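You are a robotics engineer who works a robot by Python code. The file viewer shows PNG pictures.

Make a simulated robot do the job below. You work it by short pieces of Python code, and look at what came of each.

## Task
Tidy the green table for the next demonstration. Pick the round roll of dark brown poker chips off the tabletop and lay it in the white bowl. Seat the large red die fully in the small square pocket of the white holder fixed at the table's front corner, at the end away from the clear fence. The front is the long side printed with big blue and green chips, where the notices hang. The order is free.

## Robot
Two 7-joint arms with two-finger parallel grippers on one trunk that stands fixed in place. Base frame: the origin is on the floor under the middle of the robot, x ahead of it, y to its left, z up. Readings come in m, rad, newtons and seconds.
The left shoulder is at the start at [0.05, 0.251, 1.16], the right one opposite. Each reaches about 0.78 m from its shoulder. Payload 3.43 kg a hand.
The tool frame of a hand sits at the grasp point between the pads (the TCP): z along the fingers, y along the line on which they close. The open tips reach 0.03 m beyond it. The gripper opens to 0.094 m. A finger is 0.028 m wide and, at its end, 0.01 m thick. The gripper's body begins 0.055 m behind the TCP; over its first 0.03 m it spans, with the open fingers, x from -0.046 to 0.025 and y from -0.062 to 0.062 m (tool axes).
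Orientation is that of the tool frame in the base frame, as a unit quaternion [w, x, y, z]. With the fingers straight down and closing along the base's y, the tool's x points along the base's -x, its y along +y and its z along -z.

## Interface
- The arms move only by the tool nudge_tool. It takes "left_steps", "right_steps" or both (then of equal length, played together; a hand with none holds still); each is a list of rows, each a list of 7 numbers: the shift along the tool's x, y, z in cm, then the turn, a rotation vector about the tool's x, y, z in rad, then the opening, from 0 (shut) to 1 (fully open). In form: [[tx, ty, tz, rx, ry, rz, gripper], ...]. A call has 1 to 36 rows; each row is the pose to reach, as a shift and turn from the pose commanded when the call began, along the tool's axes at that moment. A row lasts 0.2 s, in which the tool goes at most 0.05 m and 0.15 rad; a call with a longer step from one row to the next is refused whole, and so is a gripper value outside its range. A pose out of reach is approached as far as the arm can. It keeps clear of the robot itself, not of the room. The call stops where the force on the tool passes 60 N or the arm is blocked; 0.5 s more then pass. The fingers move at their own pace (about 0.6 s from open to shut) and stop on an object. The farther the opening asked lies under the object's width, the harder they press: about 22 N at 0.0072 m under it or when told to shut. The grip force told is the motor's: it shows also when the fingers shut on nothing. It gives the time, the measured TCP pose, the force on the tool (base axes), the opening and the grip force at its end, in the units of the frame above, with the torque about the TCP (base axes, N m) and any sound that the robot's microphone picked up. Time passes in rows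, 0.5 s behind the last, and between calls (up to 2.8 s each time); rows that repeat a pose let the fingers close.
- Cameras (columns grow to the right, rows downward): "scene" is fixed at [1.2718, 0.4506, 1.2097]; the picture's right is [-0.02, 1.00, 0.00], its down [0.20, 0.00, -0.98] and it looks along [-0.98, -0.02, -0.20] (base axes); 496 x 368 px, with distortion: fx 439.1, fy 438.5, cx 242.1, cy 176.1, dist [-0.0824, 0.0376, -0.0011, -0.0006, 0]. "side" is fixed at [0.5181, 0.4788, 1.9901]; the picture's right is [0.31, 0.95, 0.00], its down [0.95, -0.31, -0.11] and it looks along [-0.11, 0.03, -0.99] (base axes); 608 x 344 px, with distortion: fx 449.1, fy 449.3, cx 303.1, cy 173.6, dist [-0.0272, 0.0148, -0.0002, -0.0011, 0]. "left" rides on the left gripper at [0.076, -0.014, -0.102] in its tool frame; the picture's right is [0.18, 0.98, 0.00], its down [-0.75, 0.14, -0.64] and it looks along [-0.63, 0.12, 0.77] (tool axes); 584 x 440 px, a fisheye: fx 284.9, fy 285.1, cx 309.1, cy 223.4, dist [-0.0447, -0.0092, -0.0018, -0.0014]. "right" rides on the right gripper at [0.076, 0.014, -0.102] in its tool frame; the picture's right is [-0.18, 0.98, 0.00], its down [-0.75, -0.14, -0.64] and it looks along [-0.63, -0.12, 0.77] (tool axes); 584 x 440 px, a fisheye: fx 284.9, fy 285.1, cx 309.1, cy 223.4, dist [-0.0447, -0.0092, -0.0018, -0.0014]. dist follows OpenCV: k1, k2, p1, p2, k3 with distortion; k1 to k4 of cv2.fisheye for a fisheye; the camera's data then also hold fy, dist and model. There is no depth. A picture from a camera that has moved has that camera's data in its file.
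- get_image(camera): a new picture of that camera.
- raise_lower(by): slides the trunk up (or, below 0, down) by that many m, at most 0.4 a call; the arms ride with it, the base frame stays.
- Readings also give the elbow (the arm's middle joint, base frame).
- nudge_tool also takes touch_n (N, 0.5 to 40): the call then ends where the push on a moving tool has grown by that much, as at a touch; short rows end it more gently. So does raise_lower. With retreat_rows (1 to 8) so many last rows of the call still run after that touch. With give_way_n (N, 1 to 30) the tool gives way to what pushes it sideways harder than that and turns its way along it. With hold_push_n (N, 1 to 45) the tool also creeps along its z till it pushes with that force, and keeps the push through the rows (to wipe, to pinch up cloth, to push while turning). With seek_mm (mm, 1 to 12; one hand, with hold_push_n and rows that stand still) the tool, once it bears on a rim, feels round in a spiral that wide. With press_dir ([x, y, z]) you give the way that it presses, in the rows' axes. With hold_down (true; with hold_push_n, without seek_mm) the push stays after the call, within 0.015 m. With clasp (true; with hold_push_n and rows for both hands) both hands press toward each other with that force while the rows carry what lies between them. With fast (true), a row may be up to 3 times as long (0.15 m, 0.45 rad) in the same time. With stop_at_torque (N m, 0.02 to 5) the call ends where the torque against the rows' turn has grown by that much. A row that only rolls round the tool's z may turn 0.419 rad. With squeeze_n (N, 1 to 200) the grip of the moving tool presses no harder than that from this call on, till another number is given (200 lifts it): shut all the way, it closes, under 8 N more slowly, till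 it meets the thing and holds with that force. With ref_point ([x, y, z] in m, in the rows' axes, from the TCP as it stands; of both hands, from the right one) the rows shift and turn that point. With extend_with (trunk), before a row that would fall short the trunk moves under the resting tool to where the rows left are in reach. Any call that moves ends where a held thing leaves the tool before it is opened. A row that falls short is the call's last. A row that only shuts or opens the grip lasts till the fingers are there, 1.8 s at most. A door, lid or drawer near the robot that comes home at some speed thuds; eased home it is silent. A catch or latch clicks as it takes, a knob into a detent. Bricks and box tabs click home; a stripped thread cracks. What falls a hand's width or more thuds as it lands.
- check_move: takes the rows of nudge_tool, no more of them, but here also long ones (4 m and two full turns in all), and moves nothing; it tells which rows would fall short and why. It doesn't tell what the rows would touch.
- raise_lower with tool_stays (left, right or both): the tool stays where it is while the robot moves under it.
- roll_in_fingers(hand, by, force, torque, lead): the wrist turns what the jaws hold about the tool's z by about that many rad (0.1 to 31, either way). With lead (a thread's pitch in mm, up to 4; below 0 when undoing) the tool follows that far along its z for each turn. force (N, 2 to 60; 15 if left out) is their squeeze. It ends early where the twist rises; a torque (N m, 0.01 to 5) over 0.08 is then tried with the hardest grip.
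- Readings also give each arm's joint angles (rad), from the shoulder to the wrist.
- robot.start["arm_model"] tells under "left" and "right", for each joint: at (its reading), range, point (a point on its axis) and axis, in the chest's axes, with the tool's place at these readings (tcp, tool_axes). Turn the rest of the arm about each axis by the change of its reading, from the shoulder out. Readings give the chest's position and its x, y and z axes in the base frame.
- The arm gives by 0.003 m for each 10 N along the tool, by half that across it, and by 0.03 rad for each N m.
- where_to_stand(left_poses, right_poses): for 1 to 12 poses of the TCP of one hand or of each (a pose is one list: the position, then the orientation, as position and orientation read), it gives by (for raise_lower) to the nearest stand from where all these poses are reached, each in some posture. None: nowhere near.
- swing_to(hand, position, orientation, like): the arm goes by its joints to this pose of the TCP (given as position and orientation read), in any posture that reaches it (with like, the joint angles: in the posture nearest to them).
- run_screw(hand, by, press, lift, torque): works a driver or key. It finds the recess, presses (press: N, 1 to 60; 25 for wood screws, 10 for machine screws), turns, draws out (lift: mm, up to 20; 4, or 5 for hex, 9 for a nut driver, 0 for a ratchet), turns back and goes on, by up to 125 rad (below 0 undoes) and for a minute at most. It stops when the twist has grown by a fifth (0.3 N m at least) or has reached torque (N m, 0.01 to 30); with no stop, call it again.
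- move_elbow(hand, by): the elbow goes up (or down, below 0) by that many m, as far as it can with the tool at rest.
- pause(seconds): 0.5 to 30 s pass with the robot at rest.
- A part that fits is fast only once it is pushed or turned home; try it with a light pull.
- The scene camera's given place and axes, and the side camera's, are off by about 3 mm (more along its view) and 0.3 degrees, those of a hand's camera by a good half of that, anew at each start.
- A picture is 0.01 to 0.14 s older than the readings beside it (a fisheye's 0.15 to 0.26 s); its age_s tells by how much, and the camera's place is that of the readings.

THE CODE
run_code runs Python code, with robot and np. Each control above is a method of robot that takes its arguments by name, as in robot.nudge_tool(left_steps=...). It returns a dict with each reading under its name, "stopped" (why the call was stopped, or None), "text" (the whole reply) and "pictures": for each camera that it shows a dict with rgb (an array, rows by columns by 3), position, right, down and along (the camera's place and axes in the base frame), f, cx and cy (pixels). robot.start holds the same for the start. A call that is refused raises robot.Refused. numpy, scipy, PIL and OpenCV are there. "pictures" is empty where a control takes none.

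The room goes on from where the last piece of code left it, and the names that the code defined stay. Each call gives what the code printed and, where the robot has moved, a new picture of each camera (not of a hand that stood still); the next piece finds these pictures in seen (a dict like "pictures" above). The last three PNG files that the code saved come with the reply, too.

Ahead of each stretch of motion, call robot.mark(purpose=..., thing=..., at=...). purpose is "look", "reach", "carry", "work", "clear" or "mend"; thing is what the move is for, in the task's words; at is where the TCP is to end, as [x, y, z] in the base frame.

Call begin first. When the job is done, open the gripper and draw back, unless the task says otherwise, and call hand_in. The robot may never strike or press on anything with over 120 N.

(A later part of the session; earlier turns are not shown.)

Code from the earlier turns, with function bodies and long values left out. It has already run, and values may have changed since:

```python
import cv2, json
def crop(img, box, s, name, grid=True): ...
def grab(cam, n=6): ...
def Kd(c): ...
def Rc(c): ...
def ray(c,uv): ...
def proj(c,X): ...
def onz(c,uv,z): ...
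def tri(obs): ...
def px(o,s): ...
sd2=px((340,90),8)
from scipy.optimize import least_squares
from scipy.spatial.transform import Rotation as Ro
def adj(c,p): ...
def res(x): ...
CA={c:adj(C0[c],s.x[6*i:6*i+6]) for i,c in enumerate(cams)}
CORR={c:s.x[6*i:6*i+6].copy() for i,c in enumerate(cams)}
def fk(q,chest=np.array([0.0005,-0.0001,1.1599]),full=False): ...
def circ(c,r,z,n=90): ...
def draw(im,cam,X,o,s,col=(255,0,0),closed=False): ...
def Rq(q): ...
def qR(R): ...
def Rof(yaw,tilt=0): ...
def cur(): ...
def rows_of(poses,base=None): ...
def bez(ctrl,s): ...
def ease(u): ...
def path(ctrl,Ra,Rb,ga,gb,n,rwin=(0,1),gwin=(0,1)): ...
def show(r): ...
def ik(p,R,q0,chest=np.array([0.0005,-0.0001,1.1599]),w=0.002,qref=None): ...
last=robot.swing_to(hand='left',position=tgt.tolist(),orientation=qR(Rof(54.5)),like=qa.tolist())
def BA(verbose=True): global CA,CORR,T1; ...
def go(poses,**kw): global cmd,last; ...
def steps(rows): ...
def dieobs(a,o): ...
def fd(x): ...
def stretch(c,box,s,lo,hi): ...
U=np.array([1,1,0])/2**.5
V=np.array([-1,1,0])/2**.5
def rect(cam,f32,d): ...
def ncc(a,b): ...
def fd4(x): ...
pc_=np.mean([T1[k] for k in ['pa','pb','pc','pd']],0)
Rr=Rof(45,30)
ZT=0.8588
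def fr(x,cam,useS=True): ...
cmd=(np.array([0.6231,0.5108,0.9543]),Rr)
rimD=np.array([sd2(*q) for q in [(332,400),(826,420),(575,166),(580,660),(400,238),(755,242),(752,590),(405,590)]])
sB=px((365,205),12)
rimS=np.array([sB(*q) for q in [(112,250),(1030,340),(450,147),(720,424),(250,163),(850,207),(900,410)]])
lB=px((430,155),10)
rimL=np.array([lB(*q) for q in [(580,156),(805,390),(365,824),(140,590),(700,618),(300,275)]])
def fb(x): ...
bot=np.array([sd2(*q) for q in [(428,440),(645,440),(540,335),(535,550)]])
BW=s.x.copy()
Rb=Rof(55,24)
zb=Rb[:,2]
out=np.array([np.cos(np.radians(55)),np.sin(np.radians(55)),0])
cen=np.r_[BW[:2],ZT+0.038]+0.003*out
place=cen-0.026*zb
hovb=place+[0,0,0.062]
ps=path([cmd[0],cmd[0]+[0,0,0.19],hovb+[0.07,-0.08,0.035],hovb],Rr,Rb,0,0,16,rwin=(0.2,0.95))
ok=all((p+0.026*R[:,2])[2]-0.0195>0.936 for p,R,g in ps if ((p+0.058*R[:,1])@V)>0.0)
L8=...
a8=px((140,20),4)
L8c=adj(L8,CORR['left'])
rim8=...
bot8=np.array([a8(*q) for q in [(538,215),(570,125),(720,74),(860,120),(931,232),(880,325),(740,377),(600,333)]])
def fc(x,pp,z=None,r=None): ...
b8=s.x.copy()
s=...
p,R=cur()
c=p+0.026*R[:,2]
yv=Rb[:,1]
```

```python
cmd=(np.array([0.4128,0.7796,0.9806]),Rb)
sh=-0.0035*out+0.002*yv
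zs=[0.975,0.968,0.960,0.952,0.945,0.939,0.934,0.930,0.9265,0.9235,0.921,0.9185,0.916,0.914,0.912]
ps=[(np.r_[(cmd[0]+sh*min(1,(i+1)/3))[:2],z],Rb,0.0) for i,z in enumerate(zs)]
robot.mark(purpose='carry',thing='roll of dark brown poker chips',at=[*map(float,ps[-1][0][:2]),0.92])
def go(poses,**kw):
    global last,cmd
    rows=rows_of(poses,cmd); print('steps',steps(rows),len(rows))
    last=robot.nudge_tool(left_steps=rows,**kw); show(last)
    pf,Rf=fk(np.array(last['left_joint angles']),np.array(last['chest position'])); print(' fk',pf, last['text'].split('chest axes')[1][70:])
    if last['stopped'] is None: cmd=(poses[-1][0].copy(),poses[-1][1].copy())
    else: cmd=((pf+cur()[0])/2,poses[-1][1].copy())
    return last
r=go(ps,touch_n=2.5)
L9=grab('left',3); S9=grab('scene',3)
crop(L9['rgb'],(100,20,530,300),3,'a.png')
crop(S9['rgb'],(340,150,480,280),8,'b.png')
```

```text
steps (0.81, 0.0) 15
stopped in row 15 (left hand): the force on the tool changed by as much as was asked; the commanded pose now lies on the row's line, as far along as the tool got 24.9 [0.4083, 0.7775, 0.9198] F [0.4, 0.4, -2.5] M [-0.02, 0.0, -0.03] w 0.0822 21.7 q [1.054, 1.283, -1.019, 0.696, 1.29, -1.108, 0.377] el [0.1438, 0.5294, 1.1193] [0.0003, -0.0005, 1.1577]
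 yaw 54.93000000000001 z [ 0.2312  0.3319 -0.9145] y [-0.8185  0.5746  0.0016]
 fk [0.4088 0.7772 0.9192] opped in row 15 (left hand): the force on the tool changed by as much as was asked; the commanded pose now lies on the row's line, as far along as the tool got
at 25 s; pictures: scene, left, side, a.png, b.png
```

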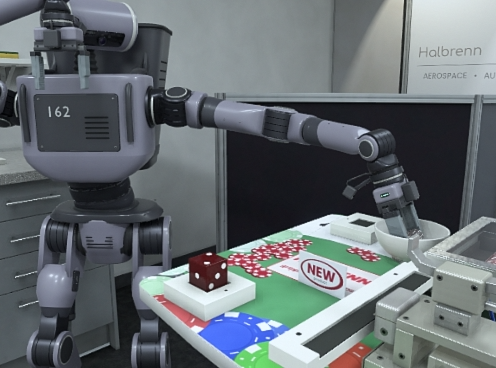

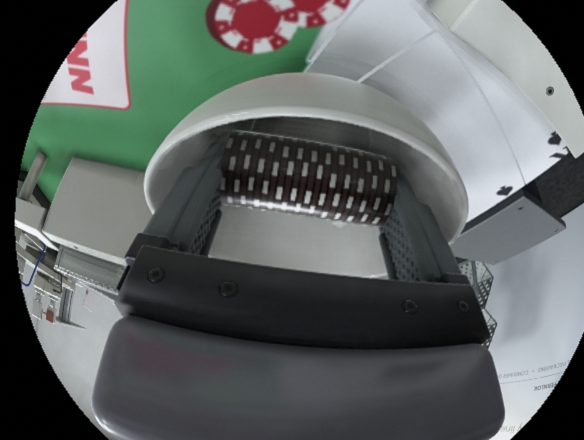

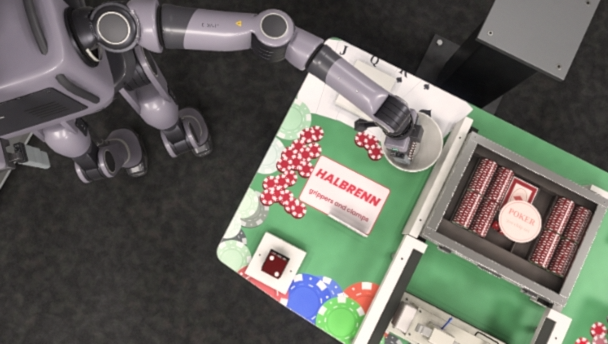

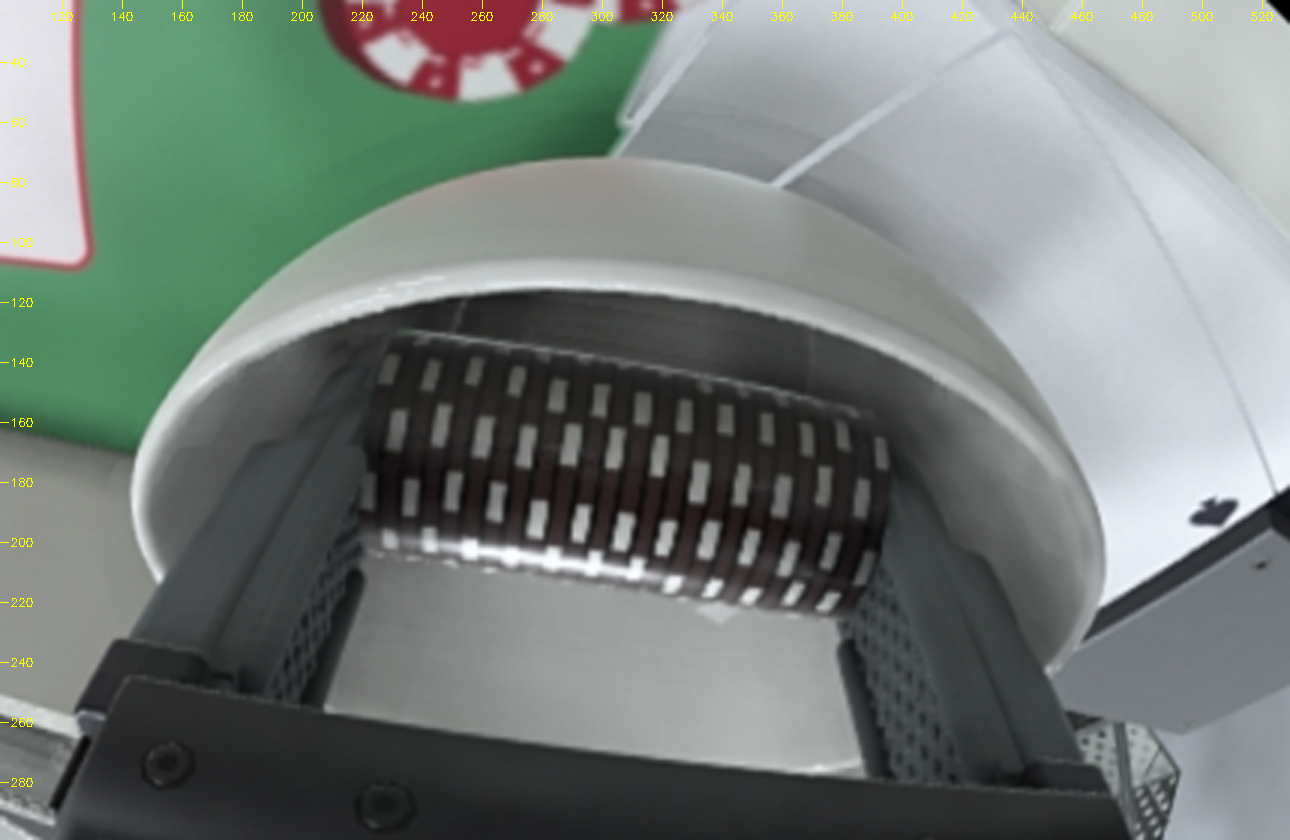

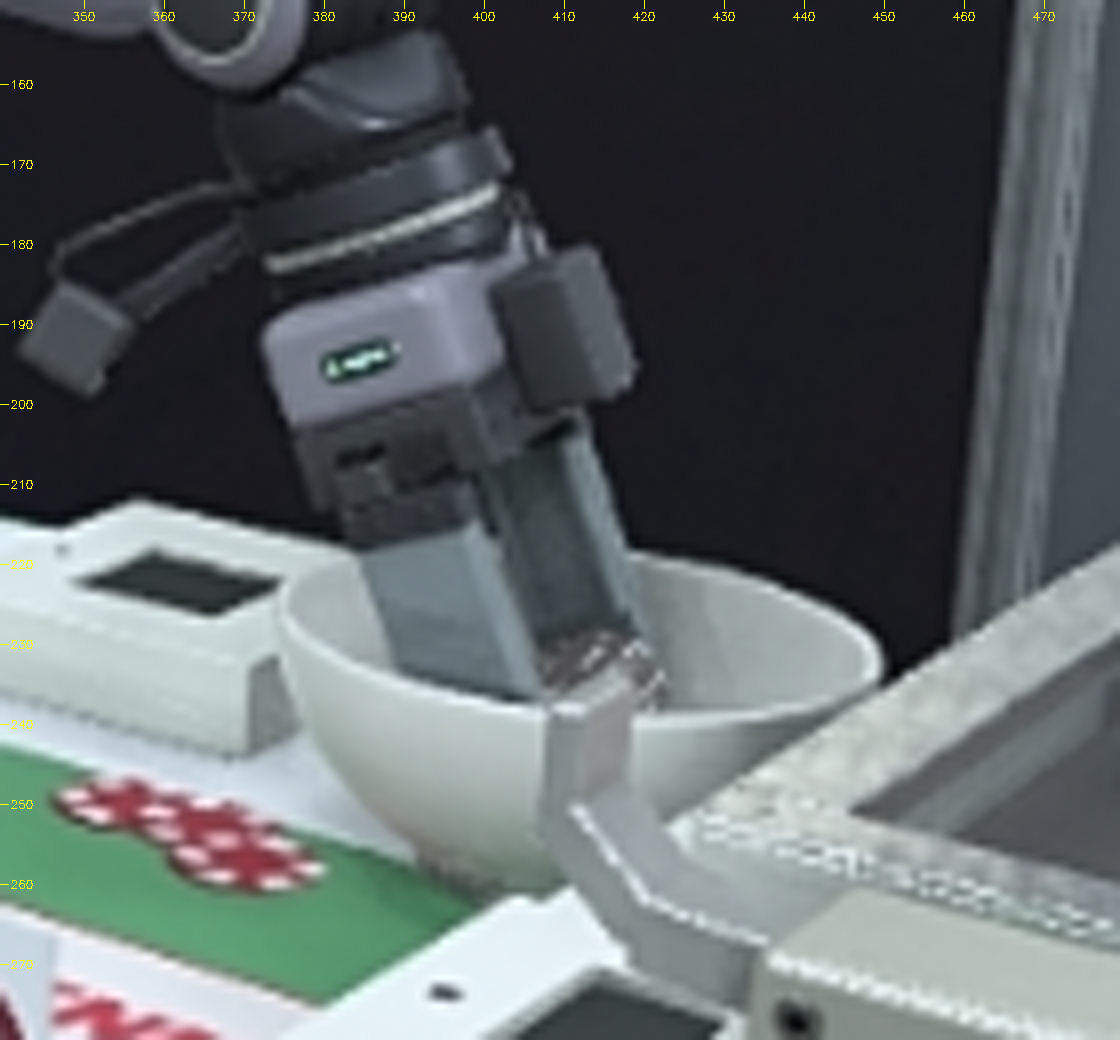

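```python
p1=cmd[0]+[0,0,0.001]; end=cmd[0]+[0,0,0.15]-0.05*out
robot.mark(purpose='clear',thing='roll of dark brown poker chips',at=end.tolist())
ps=[(p1,Rb,0.0),(p1,Rb,0.925)]+path([p1,p1+[0,0,0.1],end],Rb,Rb,0.925,1.0,9,gwin=(0.45,0.7))
r=go(ps)
LA=grab('left',3); SA=grab('scene',4); DA=grab('side',4)
crop(SA['rgb'],(150,190,470,340),4,'a.png')
crop(DA['rgb'],(220,40,480,320),4,'b.png')
crop(LA['rgb'],(180,0,460,220),4,'c.png')
```

```text
steps (2.8, 0.0) 11
None 27.5 [0.3779, 0.7391, 1.0716] F [-0.6, 0.4, -0.2] M [0.01, -0.02, -0.02] w 0.0933 0.1 q [1.267, 1.494, -0.904, 1.117, 1.171, -1.524, 0.515] el [0.0923, 0.5466, 1.1571] [0.0002, -0.0007, 1.1577]
 yaw 54.91999999999999 z [ 0.2329  0.3327 -0.9138] y [-0.8183  0.5747  0.0007]
 fk [0.3787 0.738  1.0701]
at 28 s; pictures: scene, left, side, a.png, b.png, c.png
```

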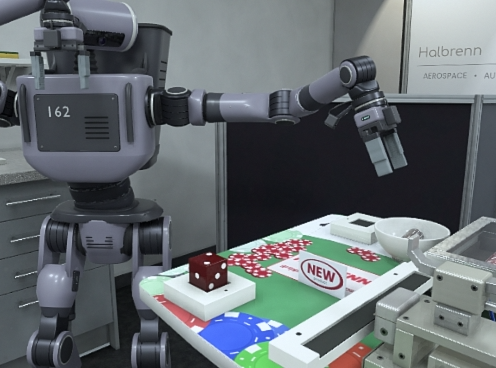

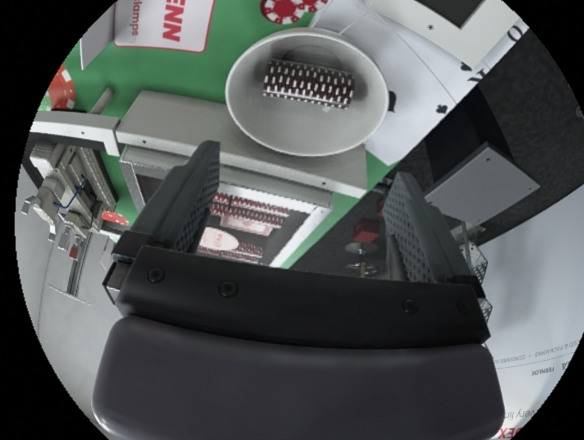

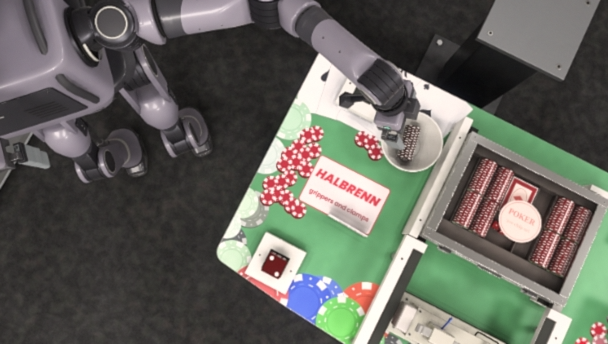

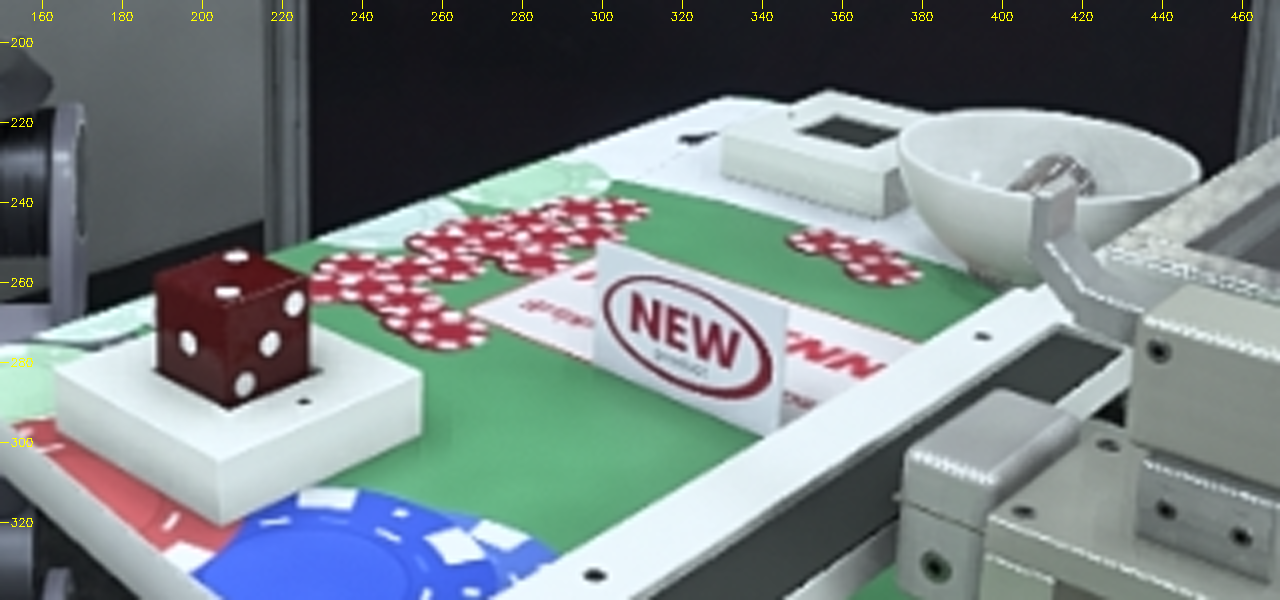

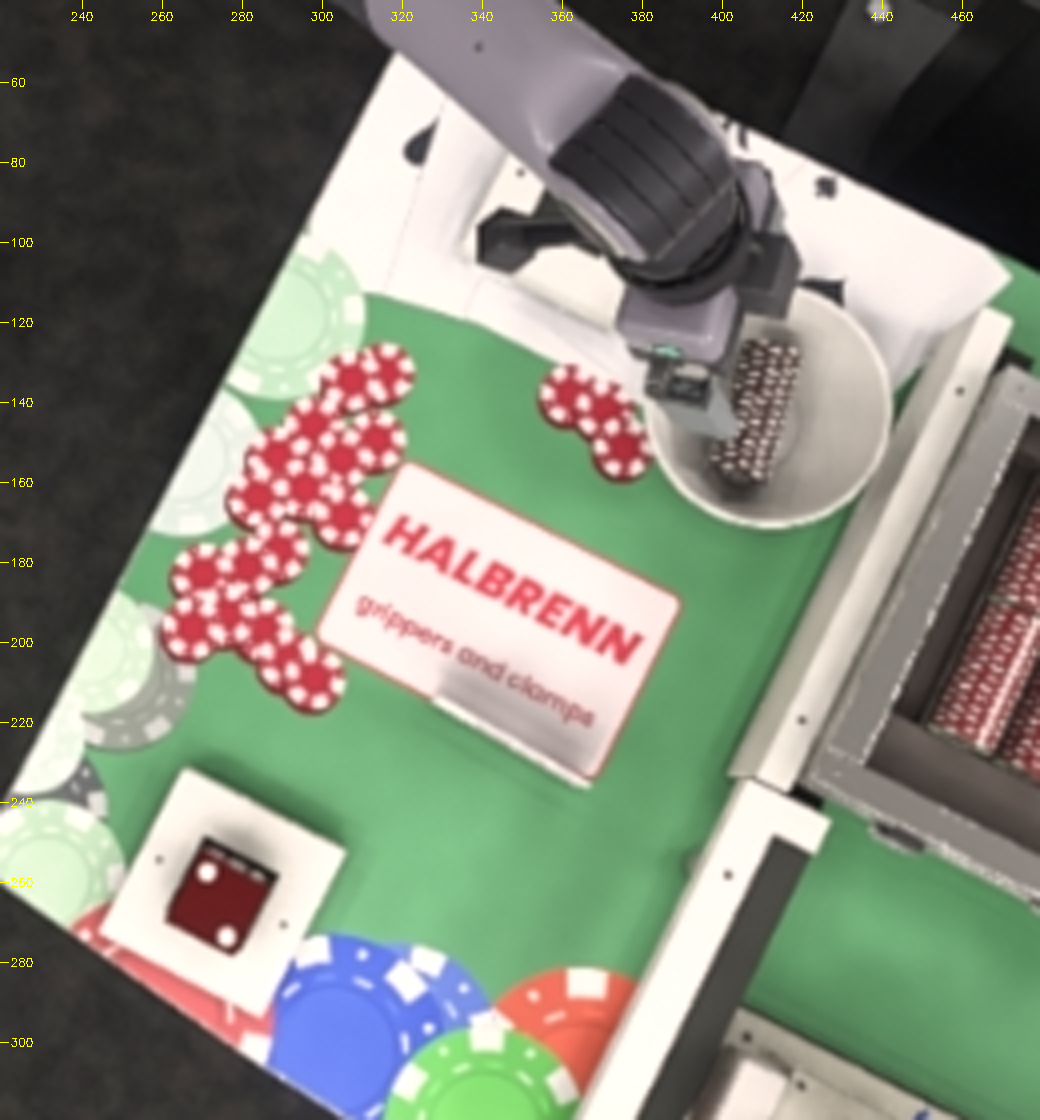

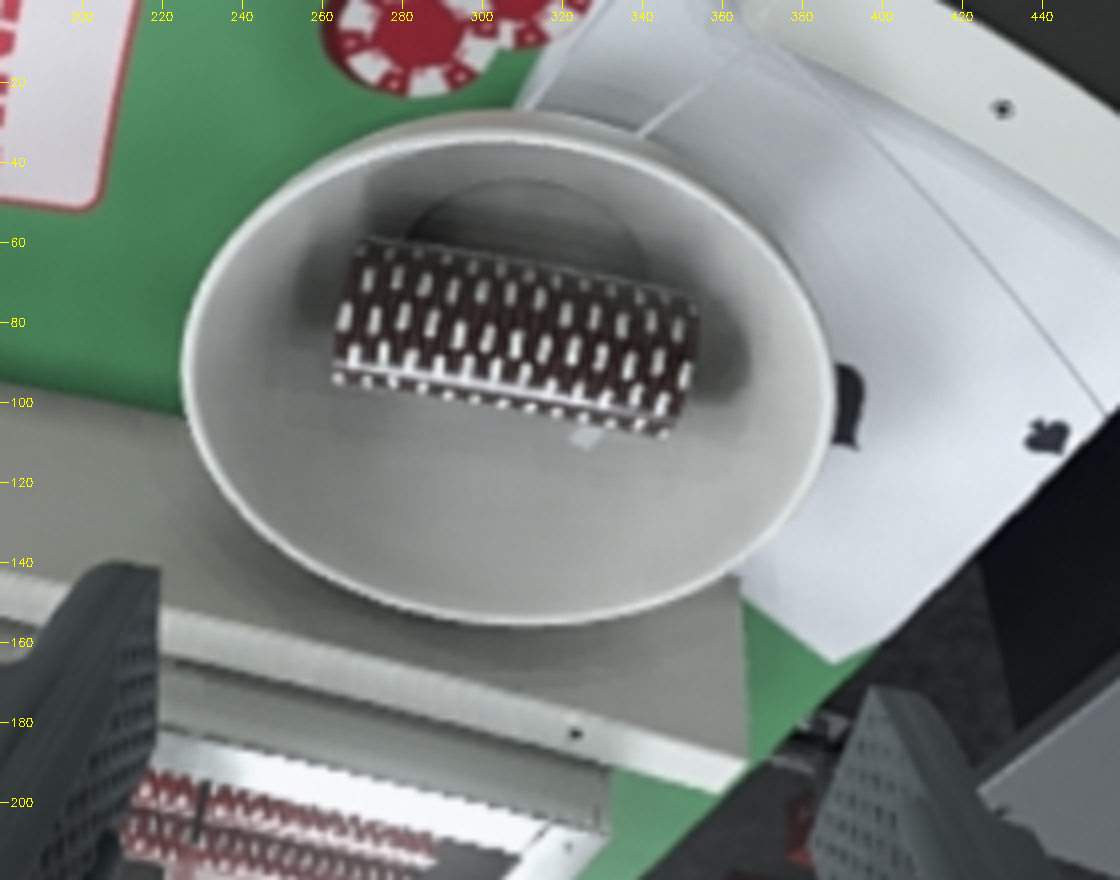

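```python
def cent(c,uv,rad=3):
    g=c['f32'][...,1]; u,v=uv
    for _ in range(5):
        yy,xx=np.mgrid[int(v)-rad-1:int(v)+rad+3,int(u)-rad-1:int(u)+rad+3]; w=np.clip(g[yy,xx]-70,0,None)*(np.hypot(xx-u,yy-v)<=rad)
        u,v=(w*xx).sum()/w.sum(),(w*yy).sum()/w.sum()
    return np.array([u,v])
sa=px((150,190),4); da=px((220,40),4); h=0.0233;o=0.0136
Sx=[((-o,o,h),cent(SA,sa(236,257),3)),((o,-o,h),cent(SA,sa(228,292),3)),((h,o,o),cent(SA,sa(294,302),4)),((h,0,0),cent(SA,sa(269,343),4)),((h,-o,-o),cent(SA,sa(245,384),4)),((0,-h,0),cent(SA,sa(187,343),4))]
Dx=[((-o,o,h),cent(DA,da(207,872),3)),((o,-o,h),cent(DA,da(227,936),3))]
def ff(x):
    R=Ro.from_euler('zyx',x[3:6]).as_matrix()
    return np.r_[(proj(CA['scene'],np.array([m for m,_ in Sx])@R.T+x[:3])-np.array([u for _,u in Sx])).ravel(),(proj(CA['side'],np.array([m for m,_ in Dx])@R.T+x[:3])-np.array([u for _,u in Dx])).ravel()]
s=least_squares(ff,[0.594,0.382,0.91,np.pi/4,0,0],x_scale=0.001); dl=s.x[:3]-pc_
print(np.degrees(s.x[3:6]),'u,v',dl@U,dl@V,'base depth',dl[2]-h,s.fun.round(1))
LB=grab('left',3); print('roll change',np.abs(LB['f32'][55:112,260:356]-LA['f32'][55:112,260:356]).mean())
```

```text
[44.8708  0.3472 -0.0376] u,v 0.0005776850833608322 -0.0020110975596720074 base depth -0.0017514442188517748 [-0.   0.1 -0.   0.1 -0.1 -0.2 -0.1 -0.  -0.1  0.1  0.1 -0.1  0.1  0.1
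  0.1 -0.1]
roll change 4.28458
at 28 s; pictures: none, as the robot has not moved
```

```python
def shift(a,b,box):
    x0,y0,x1,y1=box; w=cv2.createHanningWindow((x1-x0,y1-y0),cv2.CV_32F)
    return np.round(cv2.phaseCorrelate(a['f32'][y0:y1,x0:x1].mean(2).astype(np.float32),b['f32'][y0:y1,x0:x1].mean(2).astype(np.float32),w)[0],2)
LC=grab('left',3)
for a,b in ((LA,LB),(LB,LC)):
    print('roll',shift(a,b,(260,55,356,112)),np.abs(a['f32'][55:112,260:356]-b['f32'][55:112,260:356]).mean().round(2),'label',shift(a,b,(120,0,216,56)),np.abs(a['f32'][0:56,120:216]-b['f32'][0:56,120:216]).mean().round(2))
```

```text
roll [ 0.01 -0.01] 4.28 label [-0.04  0.01] 7.31
roll [-0.01 -0.01] 3.62 label [-0.   -0.02] 6.2
at 28 s; pictures: none, as the robot has not moved
```

Request:
hand_in()

```text
Handed in.
```

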